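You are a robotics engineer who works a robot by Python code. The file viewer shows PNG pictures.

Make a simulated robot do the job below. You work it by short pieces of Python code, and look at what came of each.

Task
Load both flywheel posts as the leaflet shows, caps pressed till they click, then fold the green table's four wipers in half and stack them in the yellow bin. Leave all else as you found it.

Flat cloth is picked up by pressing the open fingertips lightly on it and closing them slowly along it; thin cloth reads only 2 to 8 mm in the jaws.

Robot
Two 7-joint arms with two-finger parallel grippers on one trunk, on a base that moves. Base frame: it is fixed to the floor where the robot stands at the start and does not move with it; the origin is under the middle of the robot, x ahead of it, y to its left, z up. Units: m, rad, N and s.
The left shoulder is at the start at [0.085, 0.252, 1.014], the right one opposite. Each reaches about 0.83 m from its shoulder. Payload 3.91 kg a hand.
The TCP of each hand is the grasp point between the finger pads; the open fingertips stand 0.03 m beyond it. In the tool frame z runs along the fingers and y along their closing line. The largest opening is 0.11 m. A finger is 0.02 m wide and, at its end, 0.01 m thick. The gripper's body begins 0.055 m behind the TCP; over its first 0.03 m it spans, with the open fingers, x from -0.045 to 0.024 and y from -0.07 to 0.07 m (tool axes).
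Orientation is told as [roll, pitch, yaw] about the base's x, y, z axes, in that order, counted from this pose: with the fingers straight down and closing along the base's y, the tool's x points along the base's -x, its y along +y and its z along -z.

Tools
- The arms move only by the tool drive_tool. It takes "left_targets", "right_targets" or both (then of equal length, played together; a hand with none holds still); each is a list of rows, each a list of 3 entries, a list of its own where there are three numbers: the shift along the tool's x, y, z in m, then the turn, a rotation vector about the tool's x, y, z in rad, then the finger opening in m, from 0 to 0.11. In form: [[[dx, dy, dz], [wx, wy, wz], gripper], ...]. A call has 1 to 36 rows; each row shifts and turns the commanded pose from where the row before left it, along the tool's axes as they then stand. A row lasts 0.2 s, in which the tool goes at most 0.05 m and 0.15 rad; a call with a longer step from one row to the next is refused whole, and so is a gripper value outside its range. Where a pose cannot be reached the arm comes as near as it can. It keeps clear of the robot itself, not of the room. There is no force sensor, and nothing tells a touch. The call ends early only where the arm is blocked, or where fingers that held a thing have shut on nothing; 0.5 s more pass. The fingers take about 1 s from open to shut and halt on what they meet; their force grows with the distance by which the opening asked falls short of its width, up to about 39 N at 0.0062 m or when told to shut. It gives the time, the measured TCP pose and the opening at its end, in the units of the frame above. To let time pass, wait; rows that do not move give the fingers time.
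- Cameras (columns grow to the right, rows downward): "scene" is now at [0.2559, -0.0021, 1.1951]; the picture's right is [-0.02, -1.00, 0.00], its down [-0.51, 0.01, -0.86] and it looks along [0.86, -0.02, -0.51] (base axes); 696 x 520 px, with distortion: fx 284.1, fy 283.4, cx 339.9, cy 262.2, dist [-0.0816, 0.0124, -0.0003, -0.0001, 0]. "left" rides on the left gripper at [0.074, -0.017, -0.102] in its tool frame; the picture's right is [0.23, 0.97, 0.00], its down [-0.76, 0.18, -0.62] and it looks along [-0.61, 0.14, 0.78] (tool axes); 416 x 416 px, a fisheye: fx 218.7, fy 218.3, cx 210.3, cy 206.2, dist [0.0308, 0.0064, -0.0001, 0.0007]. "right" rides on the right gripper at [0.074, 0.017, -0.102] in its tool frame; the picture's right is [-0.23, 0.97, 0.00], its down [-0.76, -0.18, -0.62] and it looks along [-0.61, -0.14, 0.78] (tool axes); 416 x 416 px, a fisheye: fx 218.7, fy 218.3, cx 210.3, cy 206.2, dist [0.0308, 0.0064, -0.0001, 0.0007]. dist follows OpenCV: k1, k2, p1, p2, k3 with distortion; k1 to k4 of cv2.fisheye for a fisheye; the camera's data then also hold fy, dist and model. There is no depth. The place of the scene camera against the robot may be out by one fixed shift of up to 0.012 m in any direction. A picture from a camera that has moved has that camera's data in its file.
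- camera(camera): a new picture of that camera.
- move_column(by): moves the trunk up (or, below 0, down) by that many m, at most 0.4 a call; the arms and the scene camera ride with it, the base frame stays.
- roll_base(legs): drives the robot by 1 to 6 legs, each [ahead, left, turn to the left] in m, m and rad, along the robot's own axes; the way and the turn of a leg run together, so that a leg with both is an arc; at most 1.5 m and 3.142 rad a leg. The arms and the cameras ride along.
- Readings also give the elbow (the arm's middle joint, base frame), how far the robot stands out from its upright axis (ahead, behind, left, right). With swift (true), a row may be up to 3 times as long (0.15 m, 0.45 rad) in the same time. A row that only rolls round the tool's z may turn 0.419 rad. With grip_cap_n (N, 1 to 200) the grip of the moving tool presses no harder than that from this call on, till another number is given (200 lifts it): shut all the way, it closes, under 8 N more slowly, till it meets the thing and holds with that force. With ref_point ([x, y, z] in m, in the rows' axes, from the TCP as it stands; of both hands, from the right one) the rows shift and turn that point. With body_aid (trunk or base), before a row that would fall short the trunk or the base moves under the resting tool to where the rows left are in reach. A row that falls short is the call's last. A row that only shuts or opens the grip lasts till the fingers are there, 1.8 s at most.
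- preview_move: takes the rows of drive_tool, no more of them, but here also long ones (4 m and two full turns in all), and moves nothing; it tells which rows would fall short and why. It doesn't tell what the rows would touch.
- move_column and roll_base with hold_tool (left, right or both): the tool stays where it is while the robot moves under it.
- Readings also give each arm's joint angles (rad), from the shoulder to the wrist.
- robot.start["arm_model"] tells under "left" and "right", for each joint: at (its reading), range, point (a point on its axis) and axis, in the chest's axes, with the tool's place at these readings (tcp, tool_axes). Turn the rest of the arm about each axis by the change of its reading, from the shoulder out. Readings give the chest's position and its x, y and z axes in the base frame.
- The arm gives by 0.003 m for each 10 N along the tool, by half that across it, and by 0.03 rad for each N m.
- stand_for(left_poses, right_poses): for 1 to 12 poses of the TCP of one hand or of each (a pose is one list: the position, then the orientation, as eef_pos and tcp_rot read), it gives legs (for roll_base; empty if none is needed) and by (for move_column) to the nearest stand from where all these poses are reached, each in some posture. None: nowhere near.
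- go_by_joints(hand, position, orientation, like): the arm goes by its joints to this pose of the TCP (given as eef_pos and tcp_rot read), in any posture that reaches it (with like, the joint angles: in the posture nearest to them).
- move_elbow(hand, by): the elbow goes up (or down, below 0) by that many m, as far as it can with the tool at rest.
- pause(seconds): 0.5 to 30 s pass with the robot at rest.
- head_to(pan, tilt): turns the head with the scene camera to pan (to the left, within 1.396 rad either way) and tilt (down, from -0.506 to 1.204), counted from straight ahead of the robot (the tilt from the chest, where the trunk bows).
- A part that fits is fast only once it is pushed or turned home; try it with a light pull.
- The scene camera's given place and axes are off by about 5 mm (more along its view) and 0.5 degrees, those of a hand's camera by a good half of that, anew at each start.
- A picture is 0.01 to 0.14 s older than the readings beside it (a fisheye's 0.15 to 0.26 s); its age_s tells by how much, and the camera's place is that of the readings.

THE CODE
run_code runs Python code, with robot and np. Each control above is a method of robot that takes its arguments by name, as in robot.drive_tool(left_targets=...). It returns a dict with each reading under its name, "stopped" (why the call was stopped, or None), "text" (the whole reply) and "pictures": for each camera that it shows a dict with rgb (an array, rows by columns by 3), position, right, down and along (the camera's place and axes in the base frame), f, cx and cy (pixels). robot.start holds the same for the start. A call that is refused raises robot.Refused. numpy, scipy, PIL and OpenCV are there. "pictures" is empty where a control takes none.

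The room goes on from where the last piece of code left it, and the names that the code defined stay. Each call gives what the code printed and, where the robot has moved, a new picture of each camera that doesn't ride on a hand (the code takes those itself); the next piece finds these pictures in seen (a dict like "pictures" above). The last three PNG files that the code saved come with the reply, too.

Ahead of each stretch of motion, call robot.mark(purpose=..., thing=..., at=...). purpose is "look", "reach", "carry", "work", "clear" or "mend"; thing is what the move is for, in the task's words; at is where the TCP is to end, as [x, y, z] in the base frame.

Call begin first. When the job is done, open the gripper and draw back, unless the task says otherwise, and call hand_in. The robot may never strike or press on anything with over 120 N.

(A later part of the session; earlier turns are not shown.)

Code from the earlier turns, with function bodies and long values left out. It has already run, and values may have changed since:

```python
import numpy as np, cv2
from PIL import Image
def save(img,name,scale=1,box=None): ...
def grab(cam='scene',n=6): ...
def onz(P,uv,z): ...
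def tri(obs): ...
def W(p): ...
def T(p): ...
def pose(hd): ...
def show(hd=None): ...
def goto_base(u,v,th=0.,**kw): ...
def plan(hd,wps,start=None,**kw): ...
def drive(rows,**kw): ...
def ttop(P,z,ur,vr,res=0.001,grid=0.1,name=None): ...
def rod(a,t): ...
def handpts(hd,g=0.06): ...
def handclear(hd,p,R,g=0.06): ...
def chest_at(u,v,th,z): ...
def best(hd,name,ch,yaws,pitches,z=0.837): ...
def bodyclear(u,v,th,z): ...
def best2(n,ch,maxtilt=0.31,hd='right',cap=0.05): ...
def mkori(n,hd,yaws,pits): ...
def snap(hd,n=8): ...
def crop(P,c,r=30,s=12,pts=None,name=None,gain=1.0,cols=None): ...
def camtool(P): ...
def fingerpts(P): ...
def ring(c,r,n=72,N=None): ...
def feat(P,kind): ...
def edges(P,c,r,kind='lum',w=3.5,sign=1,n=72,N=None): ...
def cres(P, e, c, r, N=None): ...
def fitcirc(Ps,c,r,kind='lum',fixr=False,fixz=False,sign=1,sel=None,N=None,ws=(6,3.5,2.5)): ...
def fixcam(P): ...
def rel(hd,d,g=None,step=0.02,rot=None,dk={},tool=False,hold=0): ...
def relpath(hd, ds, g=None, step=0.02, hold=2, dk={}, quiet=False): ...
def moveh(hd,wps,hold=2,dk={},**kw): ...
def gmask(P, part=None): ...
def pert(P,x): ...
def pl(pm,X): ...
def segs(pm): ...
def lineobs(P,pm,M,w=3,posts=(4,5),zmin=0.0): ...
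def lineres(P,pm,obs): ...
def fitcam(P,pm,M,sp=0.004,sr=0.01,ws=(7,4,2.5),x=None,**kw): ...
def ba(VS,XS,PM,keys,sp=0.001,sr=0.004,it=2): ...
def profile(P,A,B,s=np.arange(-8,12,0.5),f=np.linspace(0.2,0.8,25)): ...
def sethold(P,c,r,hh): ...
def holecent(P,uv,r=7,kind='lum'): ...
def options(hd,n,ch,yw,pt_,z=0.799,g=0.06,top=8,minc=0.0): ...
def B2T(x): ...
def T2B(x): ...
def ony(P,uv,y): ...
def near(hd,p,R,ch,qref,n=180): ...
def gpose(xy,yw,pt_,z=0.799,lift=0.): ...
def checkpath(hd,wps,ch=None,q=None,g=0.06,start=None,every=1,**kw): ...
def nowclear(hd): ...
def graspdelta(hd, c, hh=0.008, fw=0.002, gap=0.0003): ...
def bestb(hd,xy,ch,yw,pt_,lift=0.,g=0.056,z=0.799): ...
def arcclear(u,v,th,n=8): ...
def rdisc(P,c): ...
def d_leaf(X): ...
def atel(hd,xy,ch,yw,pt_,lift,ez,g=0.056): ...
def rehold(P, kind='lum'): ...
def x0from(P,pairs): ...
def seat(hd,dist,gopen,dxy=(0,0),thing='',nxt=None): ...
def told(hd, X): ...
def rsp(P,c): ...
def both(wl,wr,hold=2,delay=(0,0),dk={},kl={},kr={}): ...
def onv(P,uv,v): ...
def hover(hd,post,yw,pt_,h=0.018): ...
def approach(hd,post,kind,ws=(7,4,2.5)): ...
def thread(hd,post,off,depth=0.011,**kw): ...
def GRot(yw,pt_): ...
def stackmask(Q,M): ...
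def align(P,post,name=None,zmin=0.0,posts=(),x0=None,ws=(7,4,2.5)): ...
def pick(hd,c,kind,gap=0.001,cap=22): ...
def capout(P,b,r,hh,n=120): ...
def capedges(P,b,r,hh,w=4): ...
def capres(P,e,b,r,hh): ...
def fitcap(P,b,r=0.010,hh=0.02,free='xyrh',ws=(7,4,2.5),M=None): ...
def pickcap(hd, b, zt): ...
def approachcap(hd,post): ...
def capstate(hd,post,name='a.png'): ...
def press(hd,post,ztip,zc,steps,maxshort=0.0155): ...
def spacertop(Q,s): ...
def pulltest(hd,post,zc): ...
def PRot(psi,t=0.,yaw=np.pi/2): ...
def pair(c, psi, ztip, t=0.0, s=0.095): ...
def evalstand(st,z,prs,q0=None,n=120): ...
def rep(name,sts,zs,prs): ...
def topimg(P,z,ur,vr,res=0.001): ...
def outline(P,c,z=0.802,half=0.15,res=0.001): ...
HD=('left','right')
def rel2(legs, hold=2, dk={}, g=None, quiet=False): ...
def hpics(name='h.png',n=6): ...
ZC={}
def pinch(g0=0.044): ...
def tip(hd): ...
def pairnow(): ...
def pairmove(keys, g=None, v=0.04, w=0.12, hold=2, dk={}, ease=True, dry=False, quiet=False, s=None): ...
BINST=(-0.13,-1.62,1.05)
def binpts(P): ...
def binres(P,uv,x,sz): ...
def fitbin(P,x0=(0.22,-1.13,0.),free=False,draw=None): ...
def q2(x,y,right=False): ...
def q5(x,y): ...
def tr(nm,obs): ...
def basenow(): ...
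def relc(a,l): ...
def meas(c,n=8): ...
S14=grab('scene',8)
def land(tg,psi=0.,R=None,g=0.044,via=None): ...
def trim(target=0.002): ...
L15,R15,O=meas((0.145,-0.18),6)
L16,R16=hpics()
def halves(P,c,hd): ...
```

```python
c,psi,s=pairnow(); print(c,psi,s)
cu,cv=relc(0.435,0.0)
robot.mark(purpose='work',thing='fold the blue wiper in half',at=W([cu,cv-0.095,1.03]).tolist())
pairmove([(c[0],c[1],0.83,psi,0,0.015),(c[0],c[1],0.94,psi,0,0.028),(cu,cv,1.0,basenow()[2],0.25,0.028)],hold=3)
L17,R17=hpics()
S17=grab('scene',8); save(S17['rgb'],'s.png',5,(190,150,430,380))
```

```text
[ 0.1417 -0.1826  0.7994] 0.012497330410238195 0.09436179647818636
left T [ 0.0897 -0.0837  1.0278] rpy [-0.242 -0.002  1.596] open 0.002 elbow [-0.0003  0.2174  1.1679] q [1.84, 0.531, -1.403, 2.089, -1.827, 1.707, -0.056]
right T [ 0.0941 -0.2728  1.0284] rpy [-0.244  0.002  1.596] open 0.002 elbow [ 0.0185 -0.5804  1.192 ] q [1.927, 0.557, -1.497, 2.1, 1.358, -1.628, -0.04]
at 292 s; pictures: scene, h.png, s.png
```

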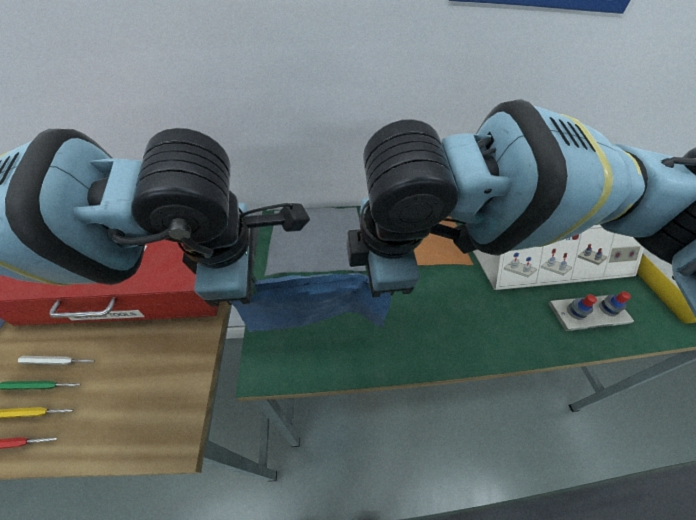

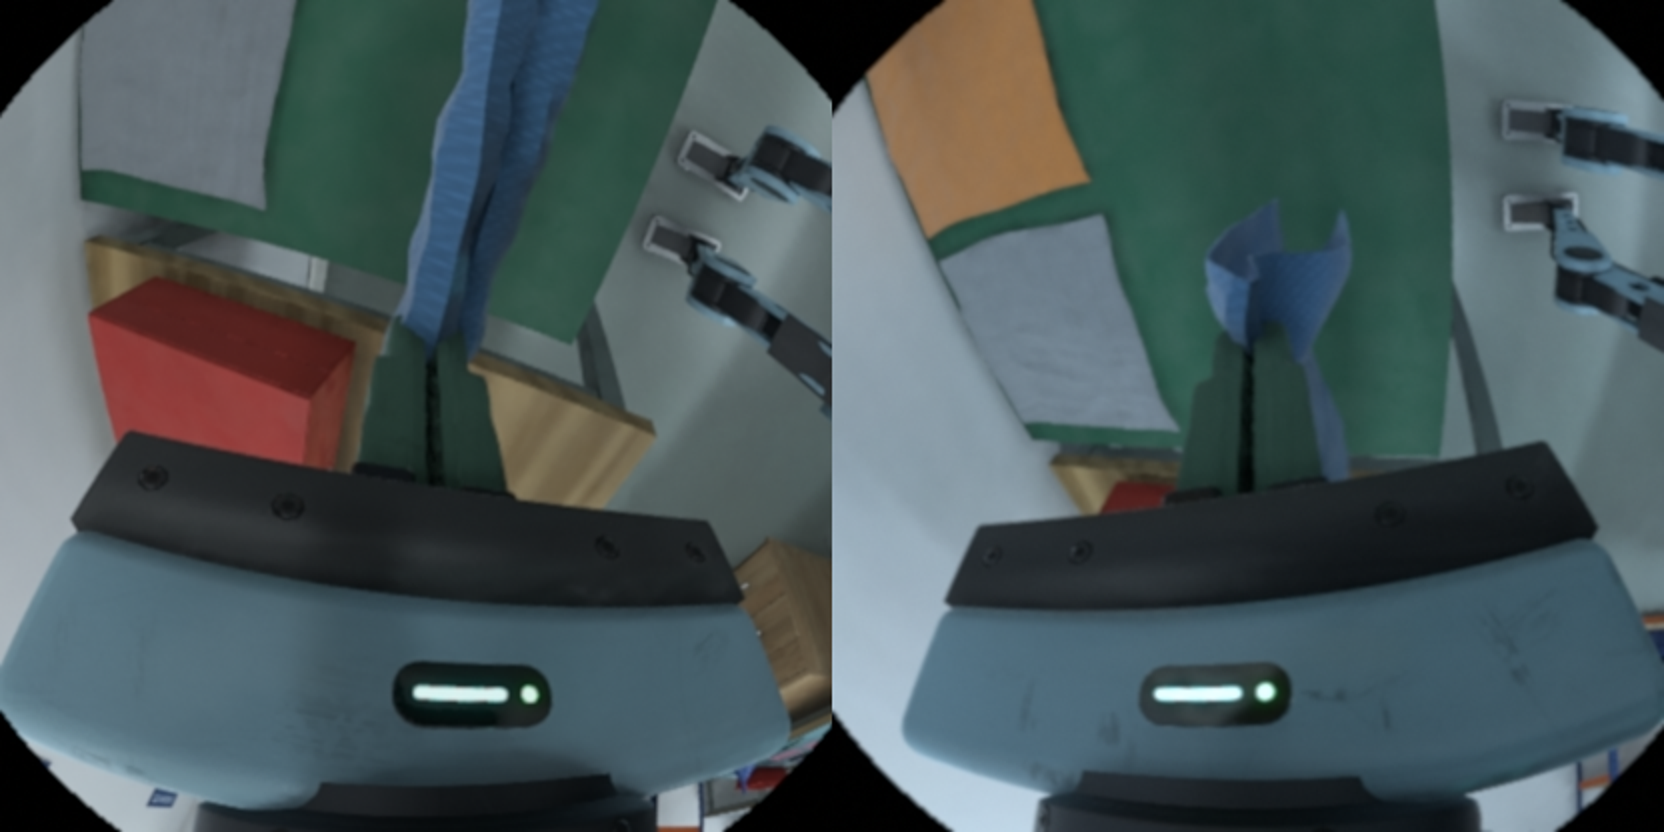

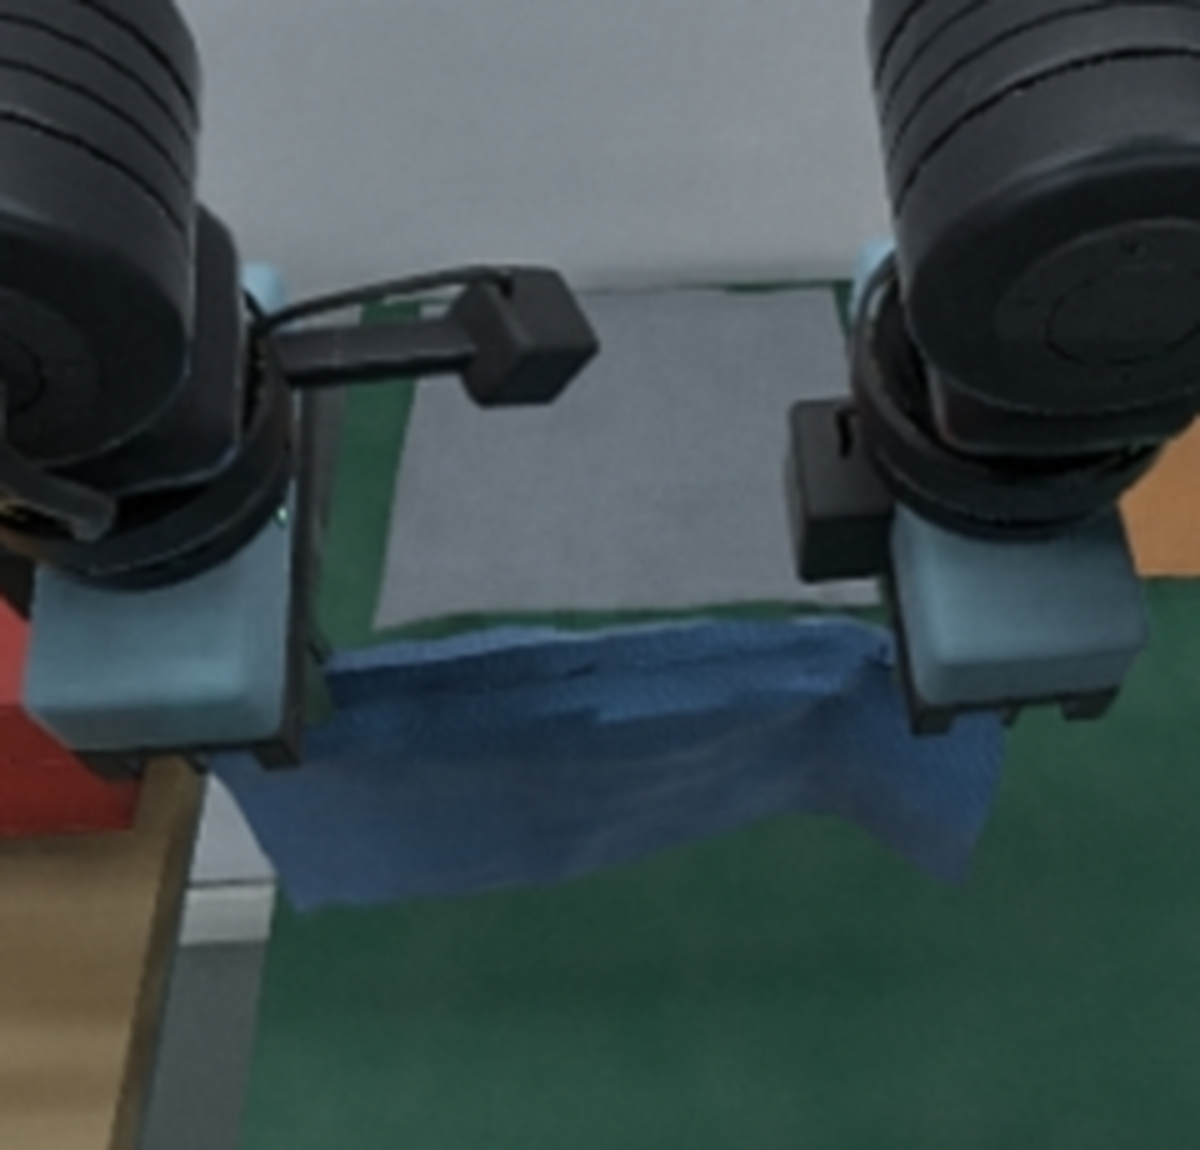

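```python
R17b=fixcam(snap('right',20))
ims=[crop(P,(222,150),60,6,None,None,gain=1.7) if False else np.array(Image.fromarray(np.clip(P['rgb'].astype(float)*1.7,0,255).astype(np.uint8)).crop((165,85,285,235)).resize((600,750),Image.BICUBIC)) for P in(R15,R16,R17b)]
Image.fromarray(np.hstack(ims)).save('a.png')
S17=grab('scene',20); Image.fromarray(np.clip(S17['rgb'].astype(float)*2,0,255).astype(np.uint8)).crop((320,250,420,340)).resize((1200,1080),Image.BICUBIC).save('s.png')
def q5b(x,y): return (190+(x+0.5)/5-0.5,150+(y+0.5)/5-0.5)
tr('near right corner',[(S17,q5b(965,888)),(R17,q2(1343,208,1))])
print(tip('right'),tip('left'))
for z in(0.88,0.9,0.92): print(z,'far corner',T(onz(R17,q2(1276,198,1),z)),'near',T(onz(R17,q2(1343,208,1),z)),'left near',T(onz(S17,q5b(298,912),z)),'notch',T(onz(S17,q5b(810,810),z)))
```

```text
near right corner [ 0.0781 -0.2893  0.8856] [array([1. , 0.9]), array([-1.4,  1.7])]
[ 0.1014 -0.2727  0.9993] [ 0.0969 -0.0835  0.9987]
0.88 far corner [ 0.113  -0.2996  0.88  ] near [ 0.0768 -0.2897  0.88  ] left near [ 0.0901 -0.0416  0.88  ] notch [ 0.1209 -0.2346  0.88  ]
0.9 far corner [ 0.1082 -0.3036  0.9   ] near [ 0.0751 -0.2945  0.9   ] left near [ 0.0793 -0.0479  0.9   ] notch [ 0.1089 -0.2328  0.9   ]
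0.92 far corner [ 0.1035 -0.3076  0.92  ] near [ 0.0733 -0.2994  0.92  ] left near [ 0.0686 -0.0542  0.92  ] notch [ 0.0968 -0.231   0.92  ]
at 292 s; pictures: a.png, s.png
```

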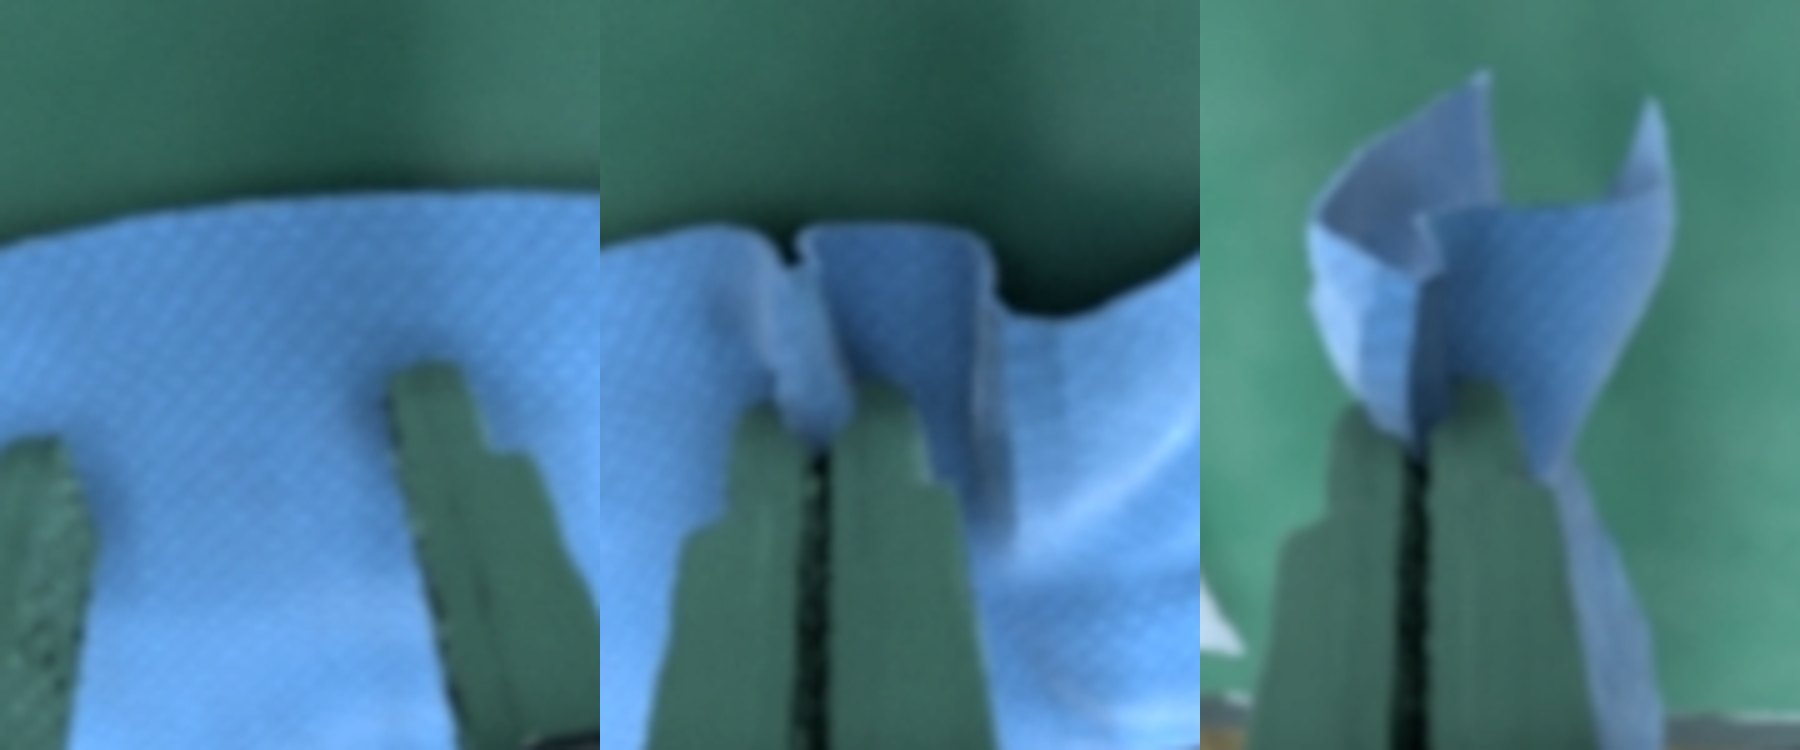

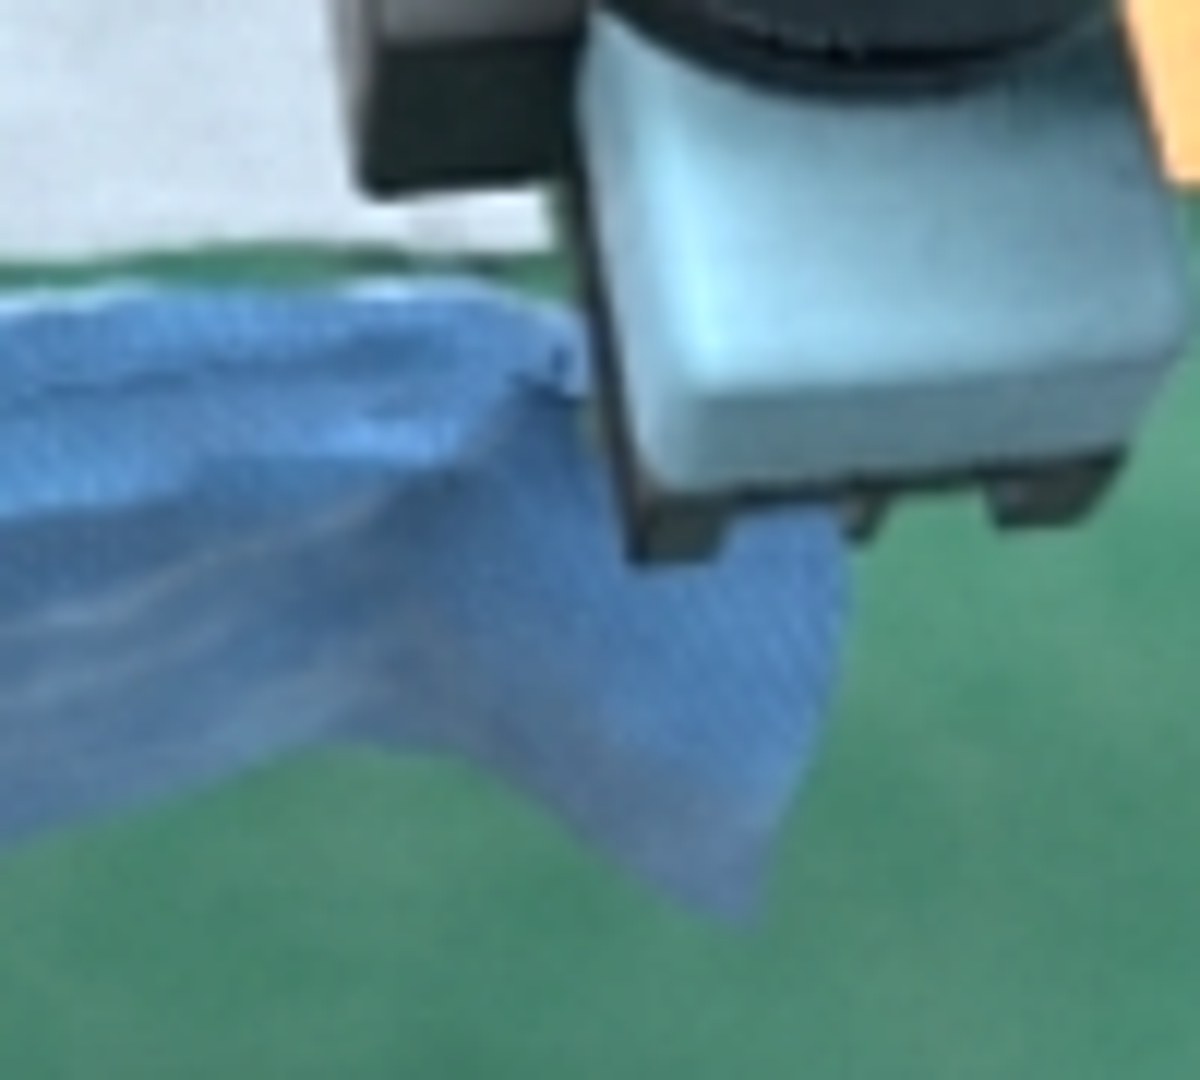

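```python
def blue(P,sc=4):
    im=cv2.resize(P['rgb'],None,fx=sc,fy=sc,interpolation=cv2.INTER_CUBIC).astype(float); return (im[...,2]-im[...,1])>3
m=blue(S17); hem=[]
for x in range(252*4,384*4,4):
    ys=np.where(m[280*4:345*4,x])[0]
    if len(ys): hem.append(((x+0.5)/4-0.5,(280*4+ys.max()+0.5)/4-0.5))
hem=np.array(hem)
for P,nm,yr,xr in((R17b,'right',range(176,240,8),(230,275)),(L17,'left',range(2,160,20),(225,320))):
    mm=blue(P)
    for y in yr:
        xs=np.where(mm[y*4,xr[0]*4:xr[1]*4])[0]
        if not len(xs): continue
        uv=((xr[0]*4+xs.max()+0.5)/4-0.5,y); best=min(((sum(np.abs(e).sum() for e in tri([(S17,hh),(P,uv)])[1]),i) for i,hh in enumerate(hem)))
        X,e=tri([(S17,hem[best[1]]),(P,uv)]); print(nm,np.round(uv),np.round(hem[best[1]]),T(X),round(best[0],1))
```

```text
right [240. 176.] [344. 312.] [ 0.1001 -0.2172  0.9144] 0.0
right [243. 184.] [335. 315.] [ 0.0992 -0.2008  0.9067] 0.0
right [247. 192.] [329. 317.] [ 0.0953 -0.1899  0.9084] 0.0
right [250. 200.] [317. 321.] [ 0.0949 -0.1677  0.8964] 0.3
right [254. 208.] [312. 322.] [ 0.0899 -0.159   0.9027] 0.1
right [255. 216.] [298. 326.] [ 0.0906 -0.1325  0.8897] 0.3
right [257. 224.] [290. 327.] [ 0.0895 -0.1182  0.8918] 0.3
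right [271. 232.] [310. 323.] [ 0.0651 -0.1588  0.9455] 0.0
left [299.   2.] [345. 312.] [ 0.0782 -0.2166  0.9514] 0.1
left [292.  22.] [336. 315.] [ 0.0777 -0.2016  0.9444] 0.3
left [286.  42.] [326. 318.] [ 0.0769 -0.1851  0.9374] 0.5
left [277.  62.] [316. 322.] [ 0.0781 -0.1675  0.9257] 0.2
left [271.  82.] [305. 325.] [ 0.0765 -0.1486  0.9205] 0.7
left [262. 102.] [293. 326.] [ 0.0782 -0.127   0.9135] 0.6
left [255. 122.] [281. 329.] [ 0.0776 -0.1052  0.9092] 0.0
left [245. 142.] [267. 330.] [ 0.08   -0.0791  0.9022] 0.3
at 292 s; pictures: none, as the robot has not moved
```

```python
c,psi,s=pairnow()
robot.mark(purpose='mend',thing='tuck in the blue wiper',at=W([0.20,c[1]-s,0.836]).tolist())
pairmove([(0.06,c[1],0.935,psi,0.0,0.022),(0.075,c[1],0.918,psi,0.0,0.012),(0.135,c[1],0.868,psi,0.0,0.016),(0.19,c[1],0.82,psi,0,0.016),(0.205,c[1],0.807,psi,0,0.009)],hold=2)
L18,R18=hpics()
S18=grab('scene',10); save(S18['rgb'],'s.png',7,(230,230,410,390))
```

```text
left T [ 0.2029 -0.0836  0.837 ] rpy [-0.002  0.003  1.596] open 0.002 elbow [0.0062 0.1489 1.0821] q [1.581, 0.316, -1.524, 1.292, -1.874, 1.415, -0.581]
right T [ 0.2082 -0.2717  0.837 ] rpy [-0.009  0.     1.596] open 0.002 elbow [ 0.0261 -0.5128  1.0951] q [1.63, 0.344, -1.606, 1.312, 1.319, -1.367, -0.569]
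at 296 s; pictures: scene, h.png, s.png
```

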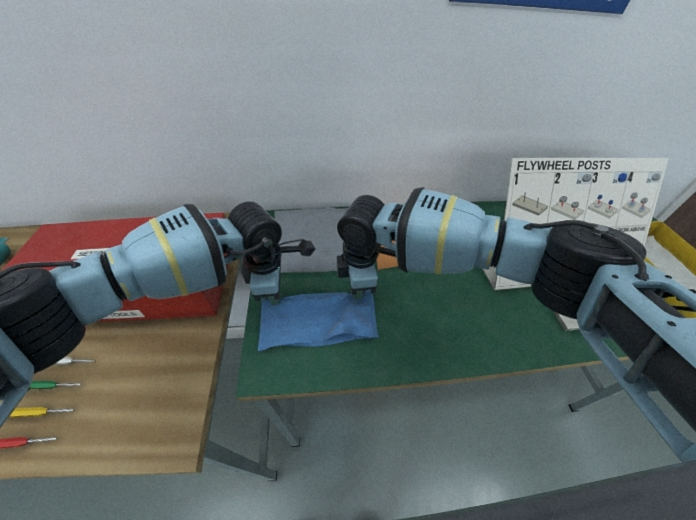

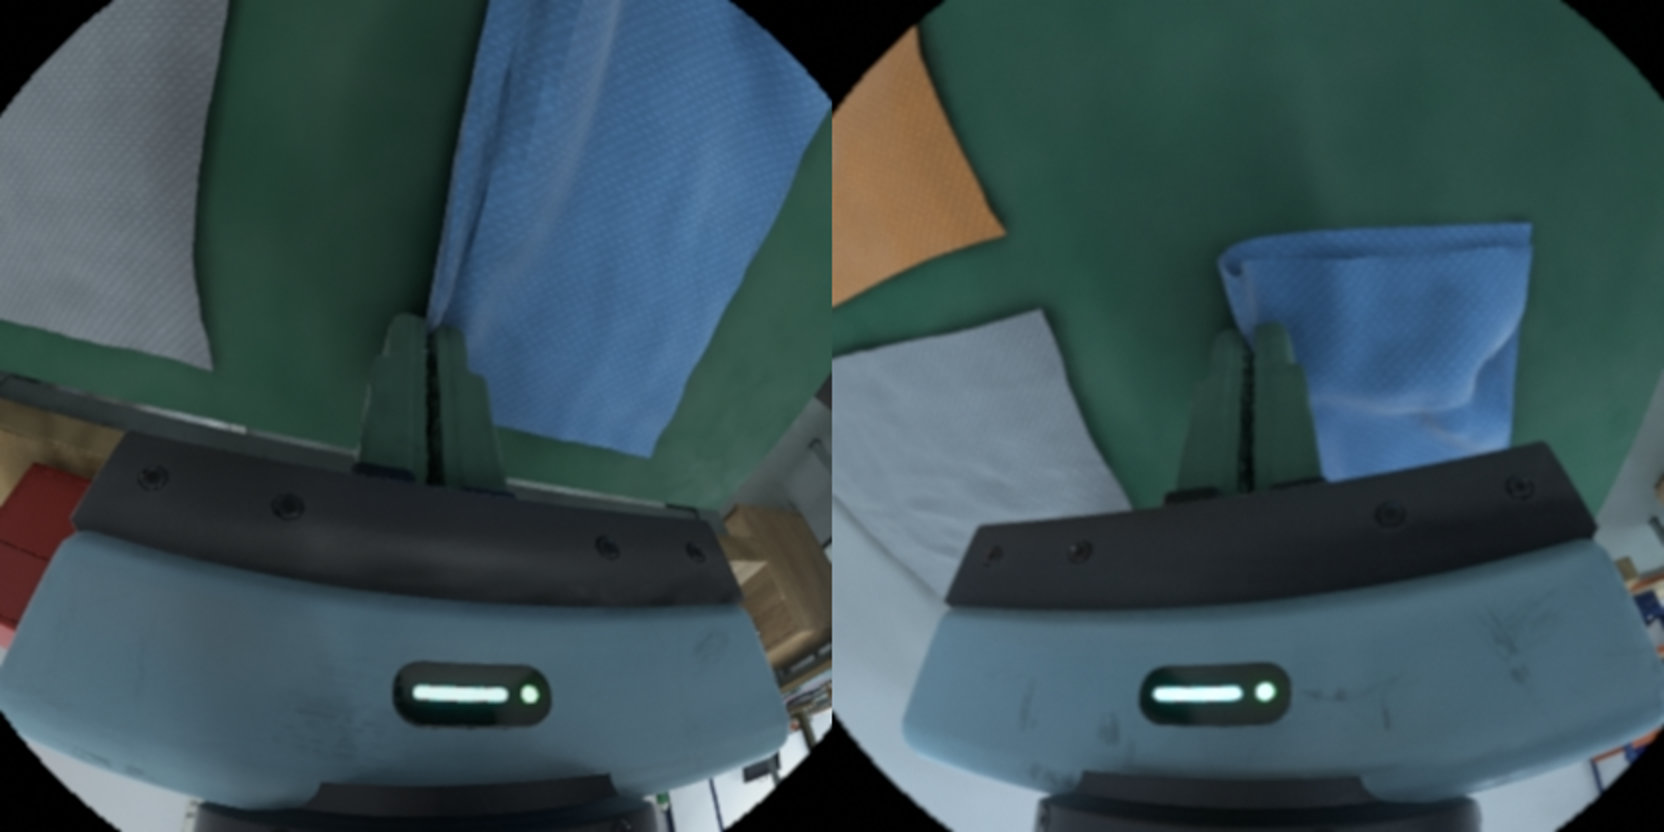

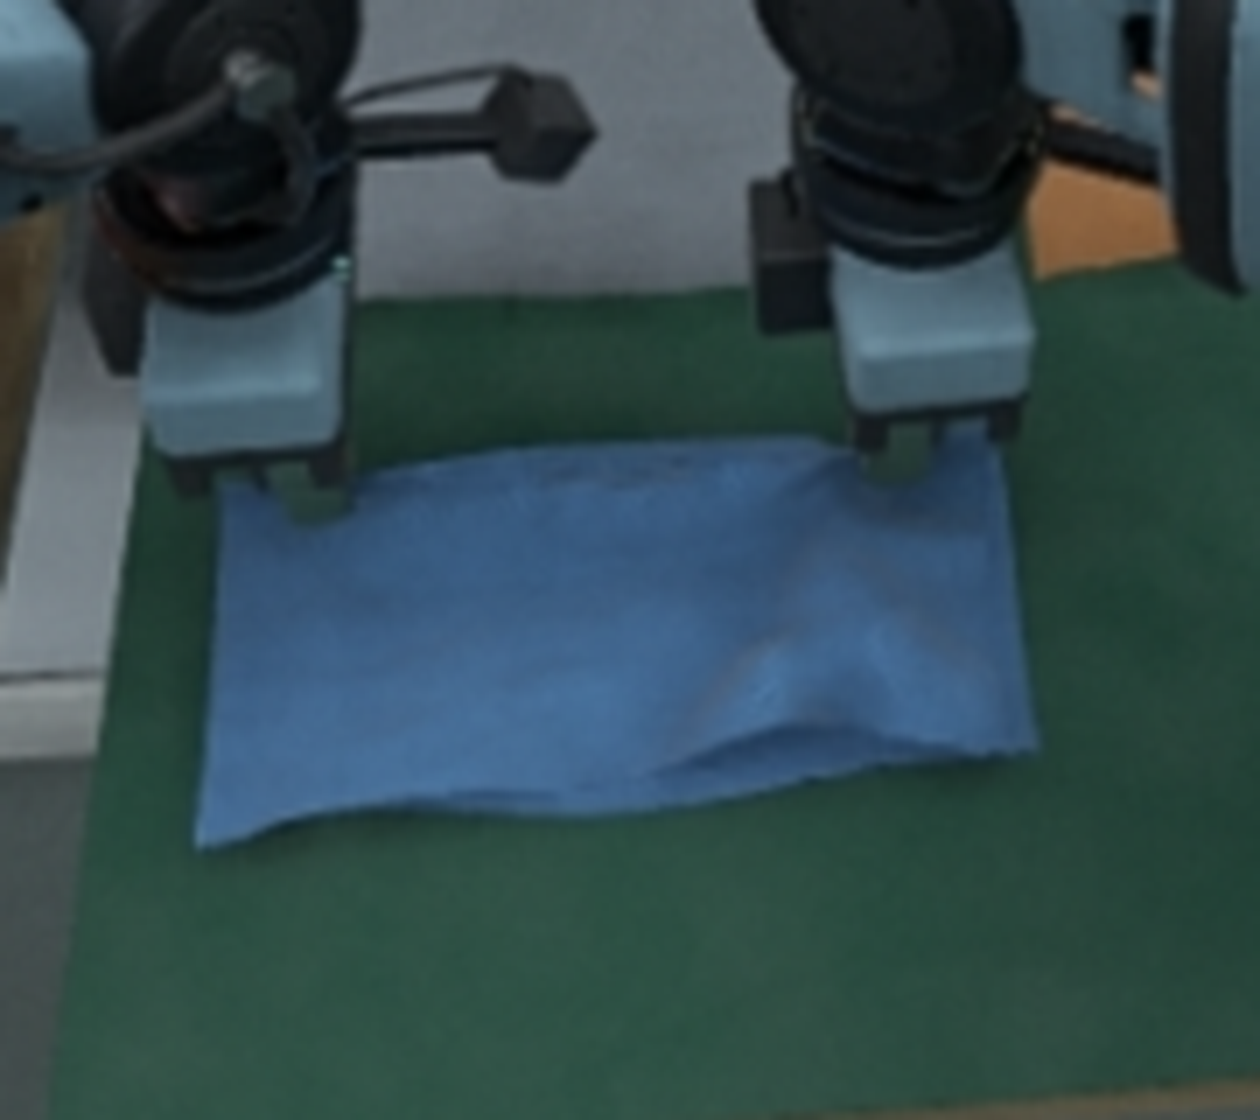

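```python
drive({'right':[[[0,0,0],[0,0,0],0.02],[[0,0,0],[0,0,0],0.02],[[0,0,0],[0,0,0],0.02]]}); show('right')
L19,R19=hpics(n=10)
S19=grab('scene',10); save(S19['rgb'],'s.png',7,(230,230,410,390))
Image.fromarray(np.hstack([np.array(Image.fromarray(np.clip(P['rgb'].astype(float)*1.6,0,255).astype(np.uint8)).crop((160,90,360,250)).resize((900,720),Image.BICUBIC)) for P in(R18,R19)])).save('a.png')
```

```text
right T [ 0.2084 -0.2721  0.837 ] rpy [-0.004  0.     1.596] open 0.0203 elbow [ 0.0261 -0.5128  1.0951] q [1.628, 0.342, -1.602, 1.307, 1.323, -1.368, -0.574]
at 298 s; pictures: scene, h.png, s.png, a.png
```

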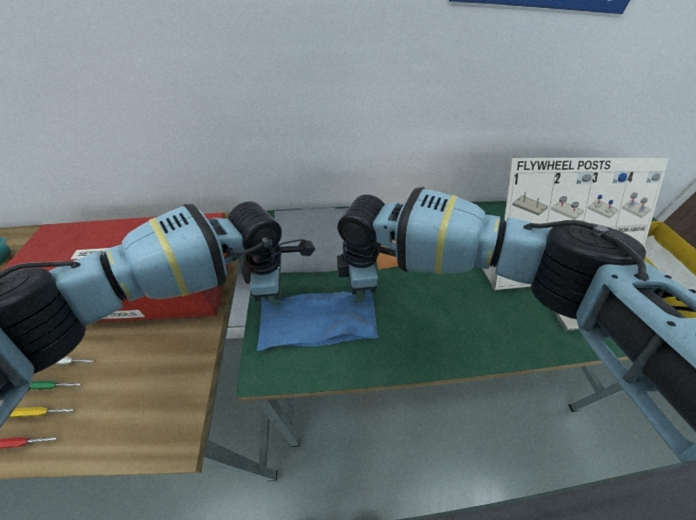

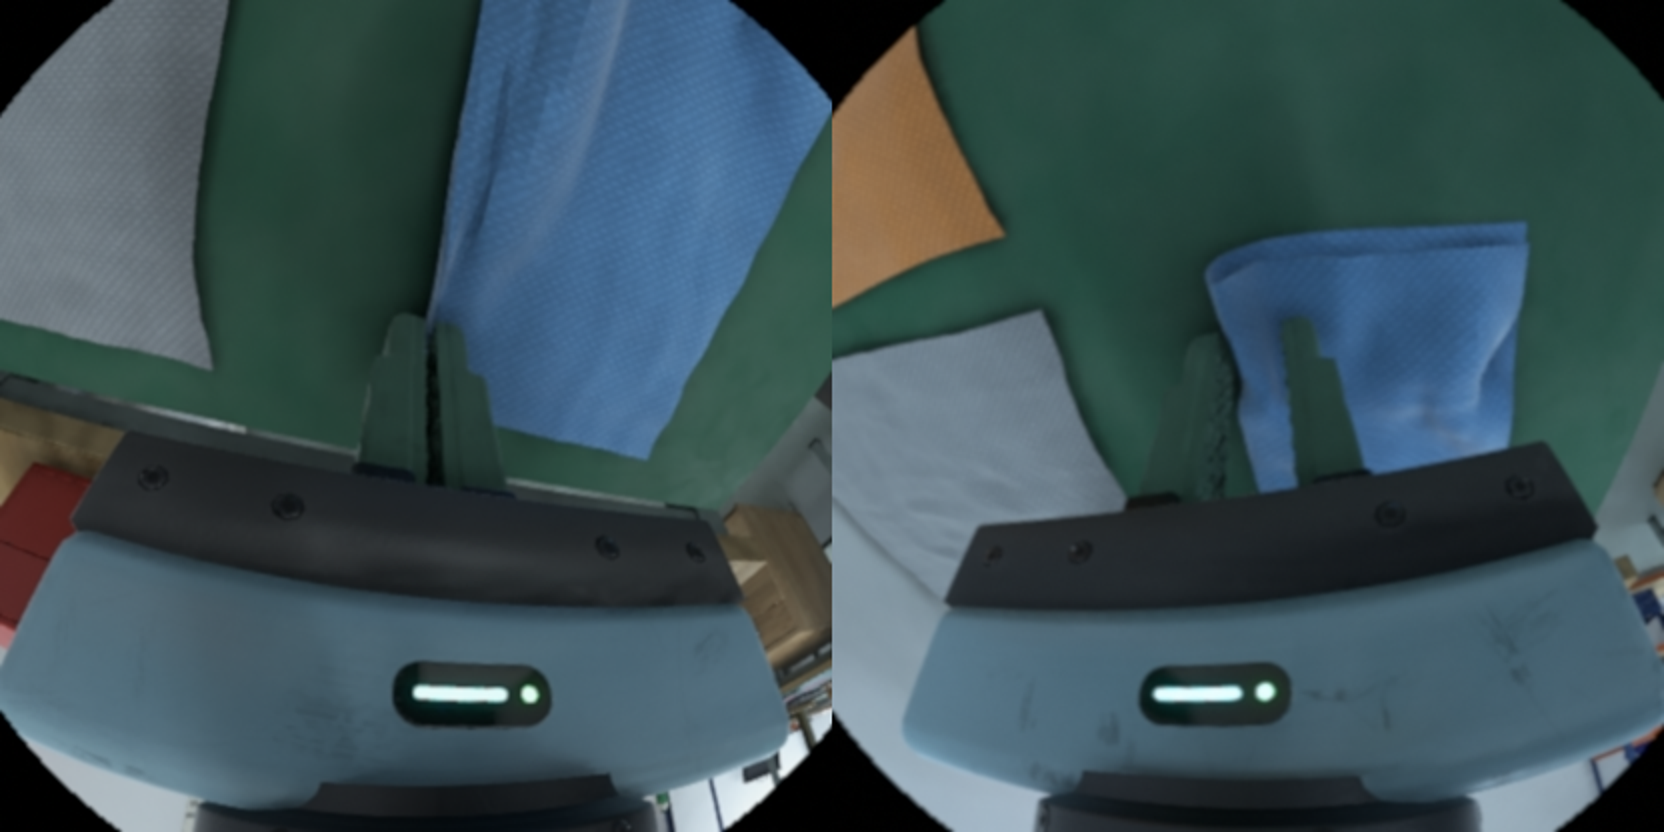

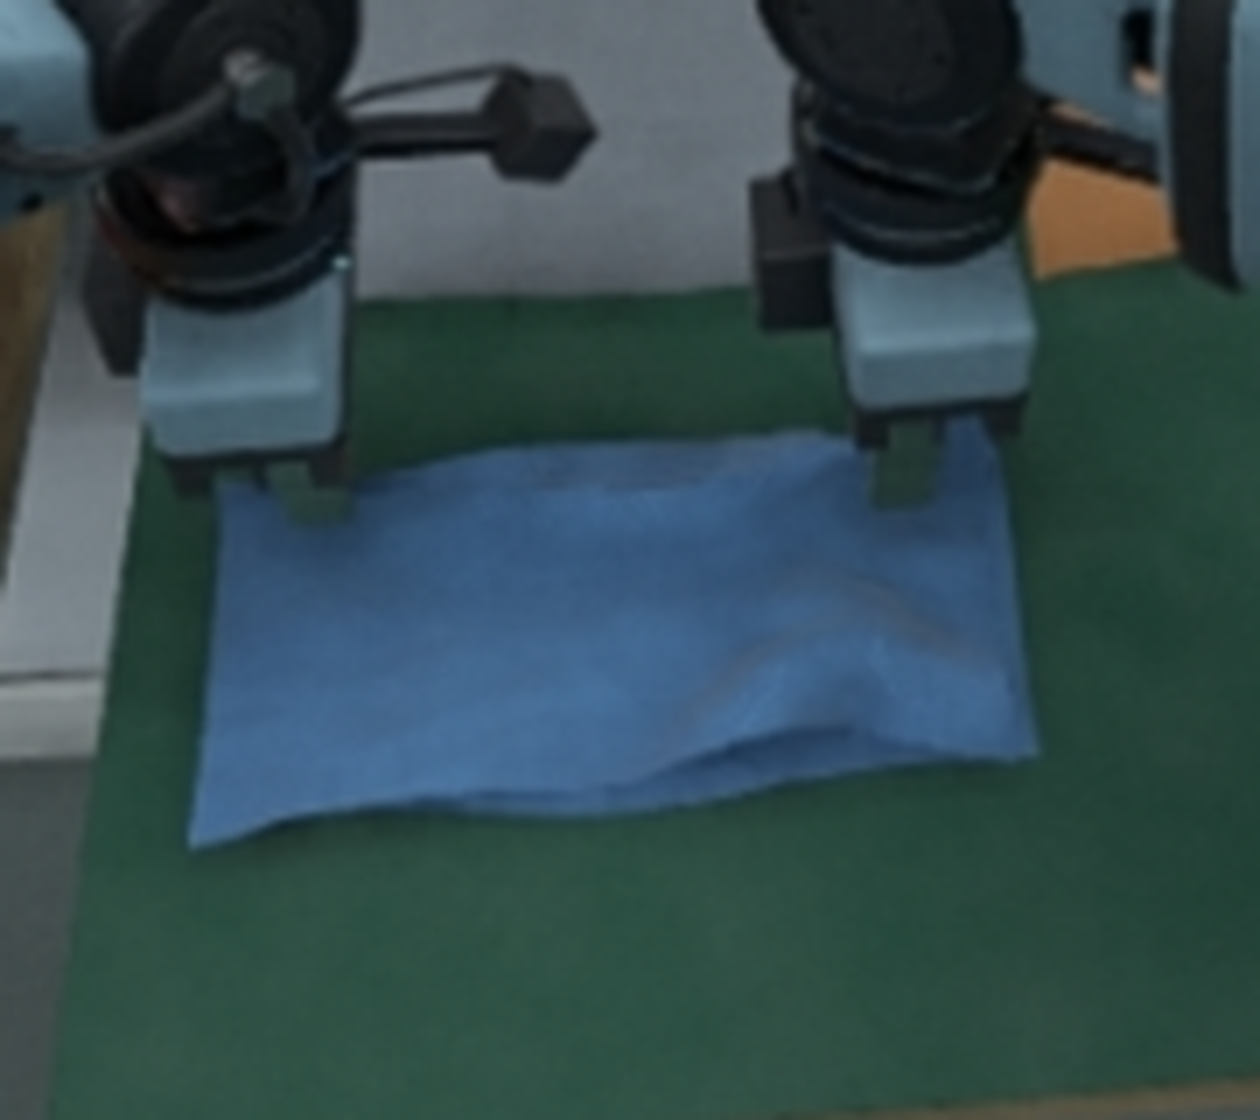

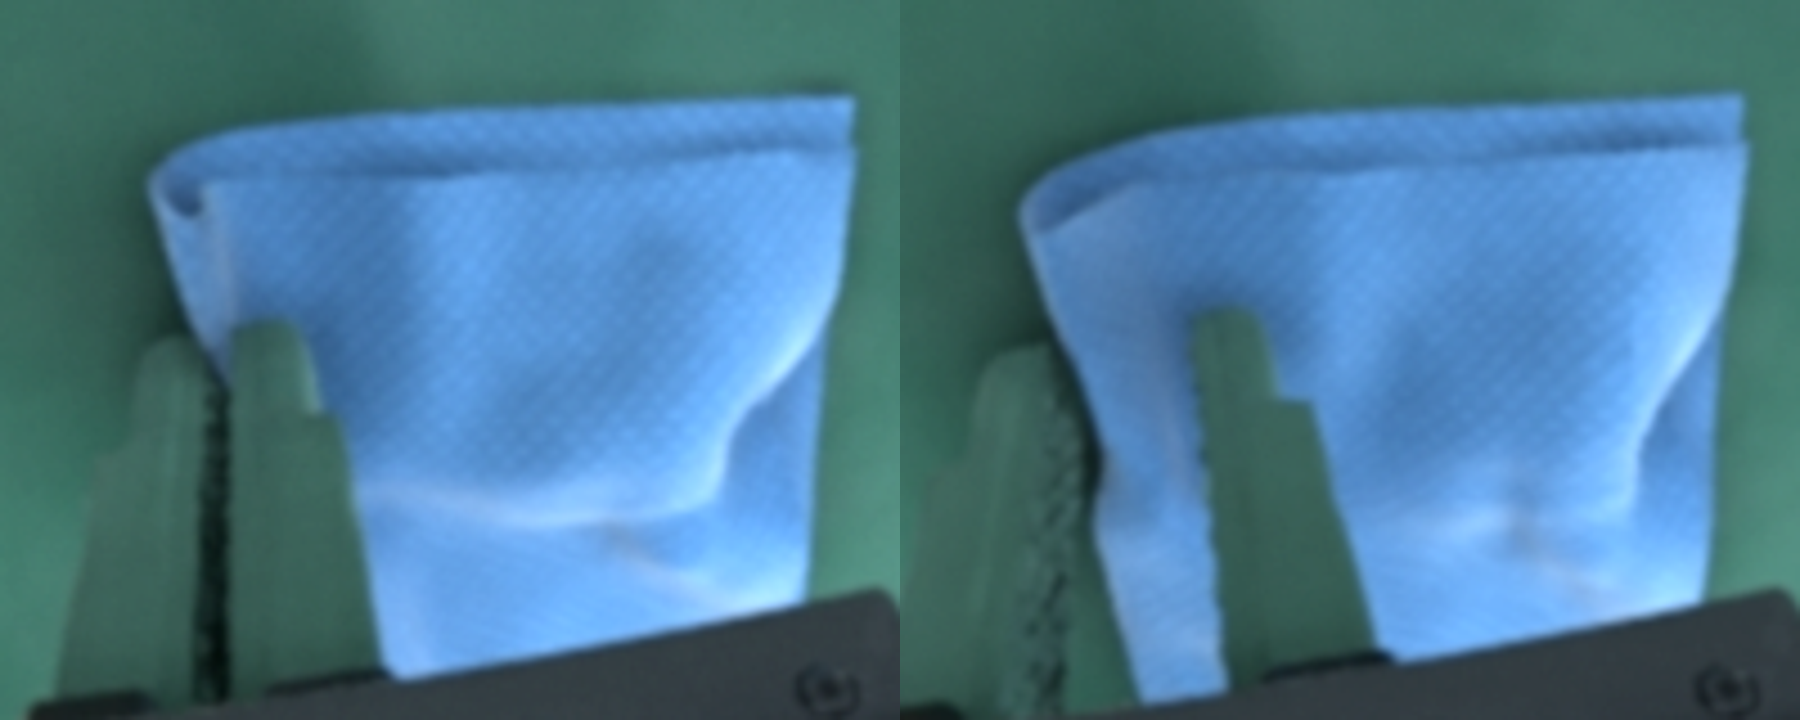

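```python
p=pose('right')[0]
relpath('right',[[0.001,0,0.8285-p[2],0.004]],hold=1)
drive({'right':[[[0,0,0],[0,0,0],0.016],[[0,0,0],[0,0,0],0.0125],[[0,0,0],[0,0,0],0.0],[[0,0,0],[0,0,0],0.0]]}); show()
L20,R20=hpics(n=10)
S20=grab('scene',10); save(S20['rgb'],'s.png',7,(230,230,410,390))
```

```text
right T [ 0.2093 -0.2718  0.8289] rpy [-0.004  0.     1.596] open 0.0203 elbow [ 0.0261 -0.5097  1.0909] q [1.616, 0.333, -1.606, 1.288, 1.316, -1.356, -0.583]
left T [ 0.2028 -0.0836  0.837 ] rpy [-0.002  0.003  1.596] open 0.002 elbow [0.0062 0.1489 1.0821] q [1.581, 0.316, -1.524, 1.292, -1.874, 1.417, -0.581]
right T [ 0.2091 -0.2717  0.8292] rpy [-0.004  0.     1.596] open 0.0023 elbow [ 0.0261 -0.5097  1.0909] q [1.616, 0.333, -1.606, 1.288, 1.316, -1.356, -0.581]
at 300 s; pictures: scene, h.png, s.png
```

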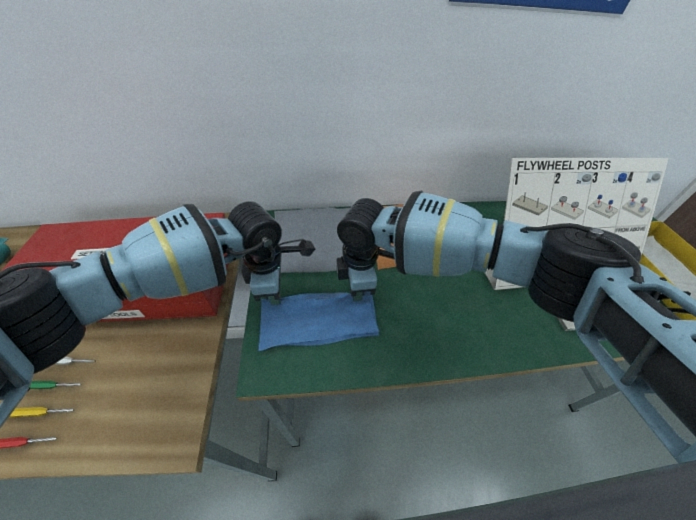

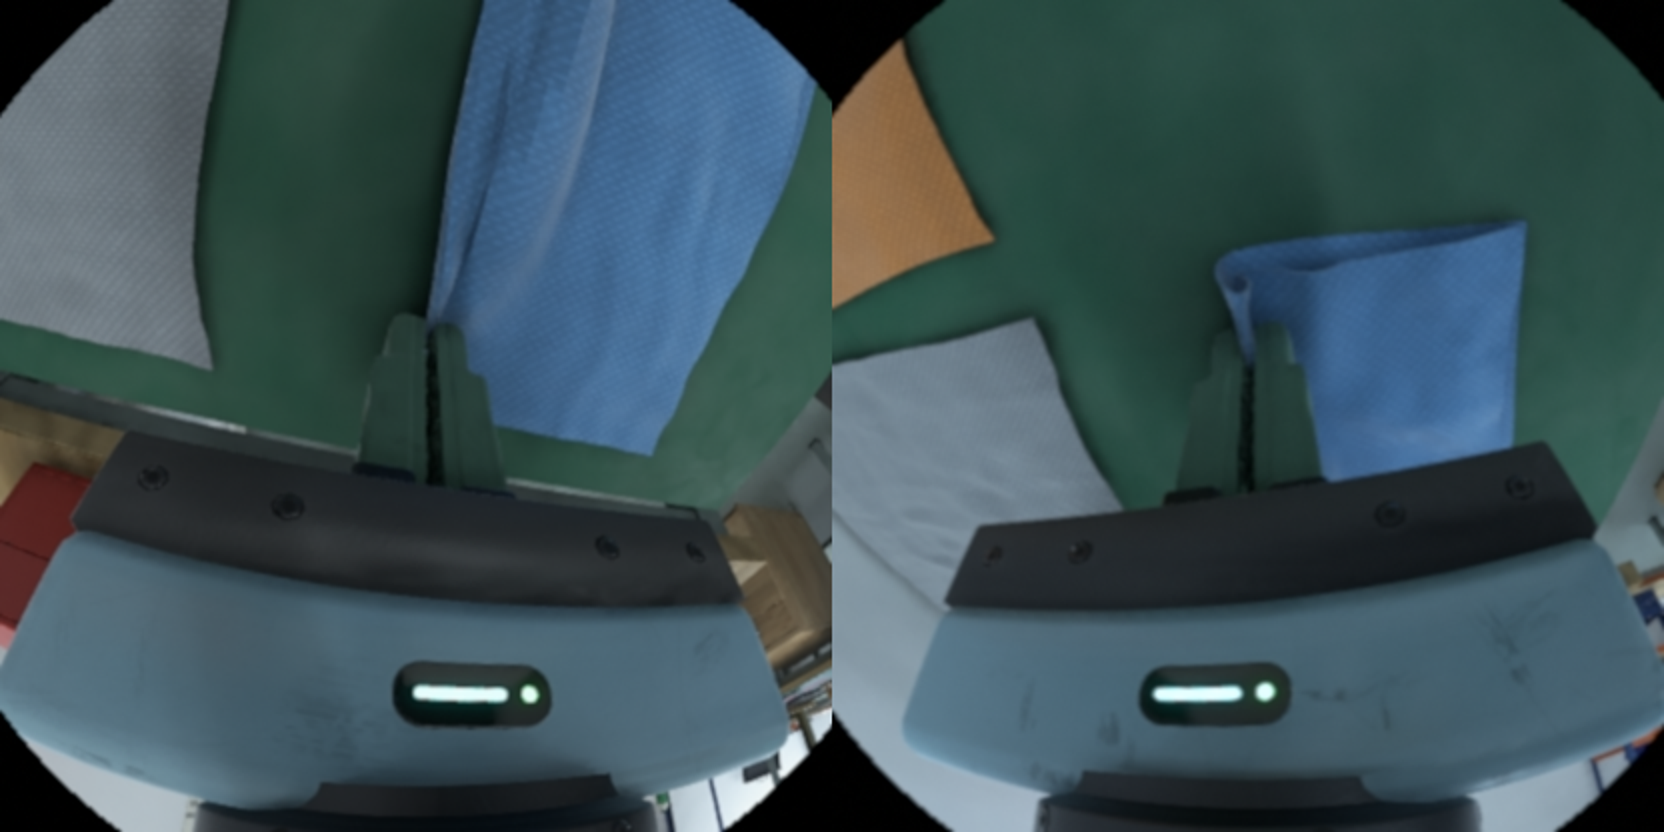

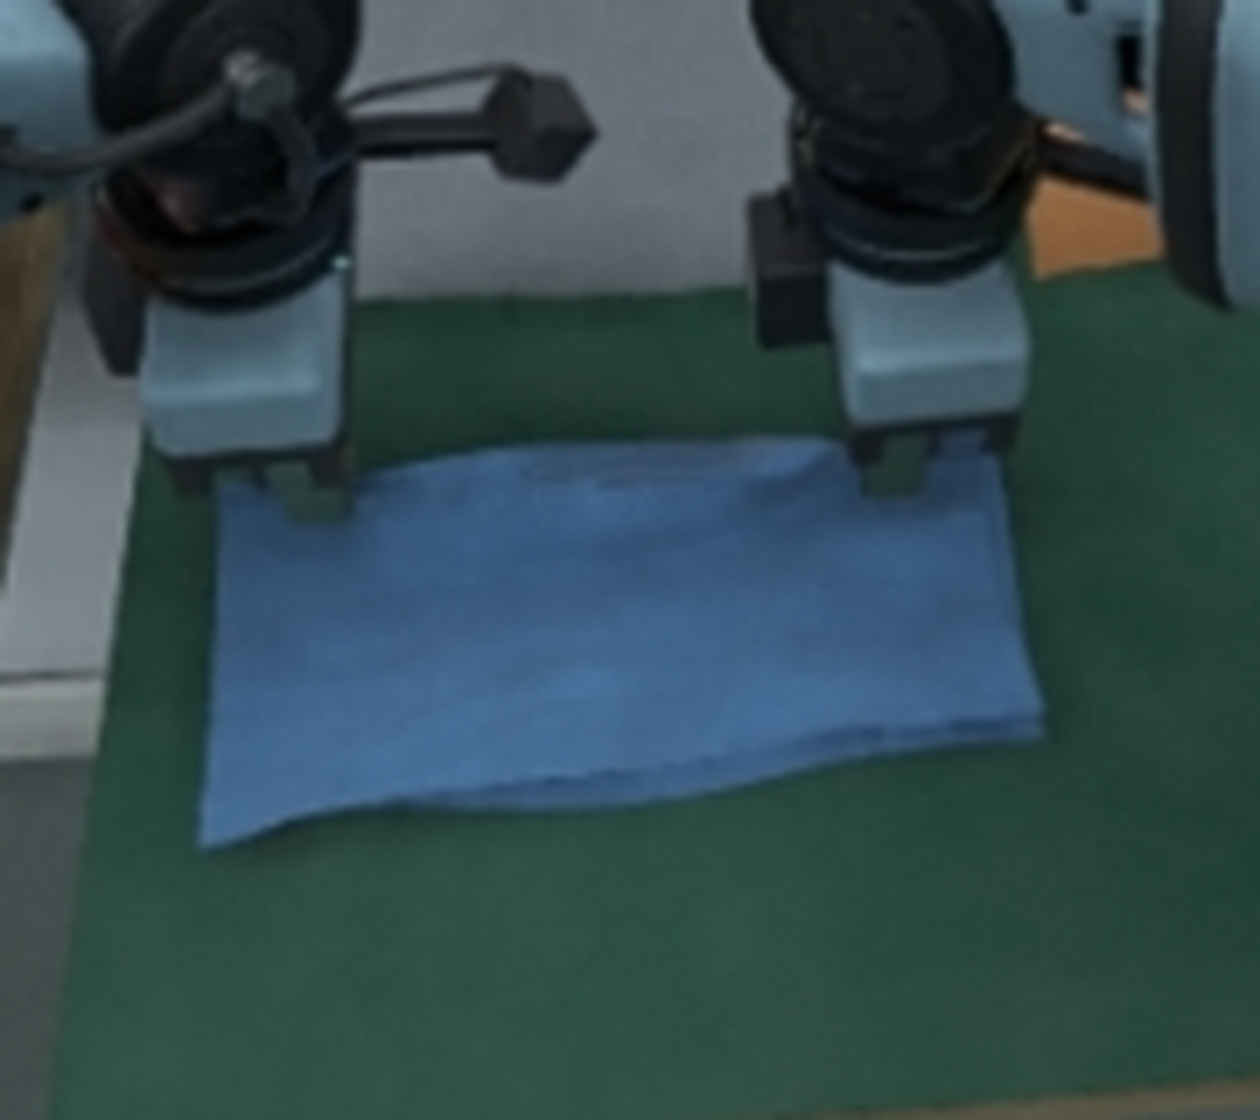

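```python
c,psi,s=pairnow(); print(c,psi,s)
cu,cv=relc(0.435,0.0)
robot.mark(purpose='carry',thing='folded blue wiper to the yellow bin',at=W([0.32,-1.19,0.85]).tolist())
pairmove([(c[0]-0.01,c[1],0.83,psi,0,0.015),(c[0]-0.09,c[1],0.94,psi,0.12,0.03),(cu,cv,1.0,basenow()[2],0.25,0.028)],hold=3)
L21,R21=hpics()
S21=grab('scene',8); save(S21['rgb'],'s.png',5,(190,150,430,380))
arcclear(*BINST)
```

```text
[ 0.206  -0.1777  0.8031] 0.03382679539283374 0.09408539159717061
left T [ 0.0888 -0.0844  1.0292] rpy [-0.25  -0.004  1.598] open 0.002 elbow [-0.0006  0.2165  1.17  ] q [1.845, 0.529, -1.407, 2.094, -1.829, 1.709, -0.049]
right T [ 0.0938 -0.2728  1.029 ] rpy [-0.248 -0.002  1.596] open 0.0023 elbow [ 0.0187 -0.5803  1.1889] q [1.915, 0.559, -1.482, 2.105, 1.351, -1.637, -0.04]
[-0.39 -0.37] 0.15 [0.31 0.76] [ 0.02 -0.21  1.03] 0.418 0.513 [ 0.04 -0.4   1.03] 0.293 0.314
[-0.43 -0.56] 0.28 [0.32 0.62] [-0.04 -0.35  1.03] 0.376 0.473 [ 0.01 -0.53  1.03] 0.26 0.307
[-0.44 -0.74] 0.41 [0.31 0.47] [-0.08 -0.49  1.03] 0.347 0.457 [-0.01 -0.66  1.03] 0.266 0.287
[-0.42 -0.93] 0.54 [0.27 0.33] [-0.1  -0.63  1.03] 0.348 0.464 [-0.   -0.79  1.03] 0.265 0.263
[-0.38 -1.12] 0.67 [0.22 0.19] [-0.1  -0.78  1.03] 0.351 0.463 [ 0.01 -0.93  1.03] 0.25 0.272
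[-0.32 -1.29] 0.79 [0.17 0.09] [-0.09 -0.92  1.03] 0.337 0.445 [ 0.05 -1.06  1.03] 0.223 0.282
[-0.24 -1.46] 0.92 [0.22 0.11] [-0.05 -1.07  1.03] 0.31 0.419 [ 0.1  -1.18  1.03] 0.234 0.22
[-0.13 -1.62] 1.05 [0.29 0.18] [ 0.   -1.2   1.03] 0.314 0.419 [ 0.17 -1.3   1.03] 0.283 0.123
at 304 s; pictures: scene, h.png, s.png
```

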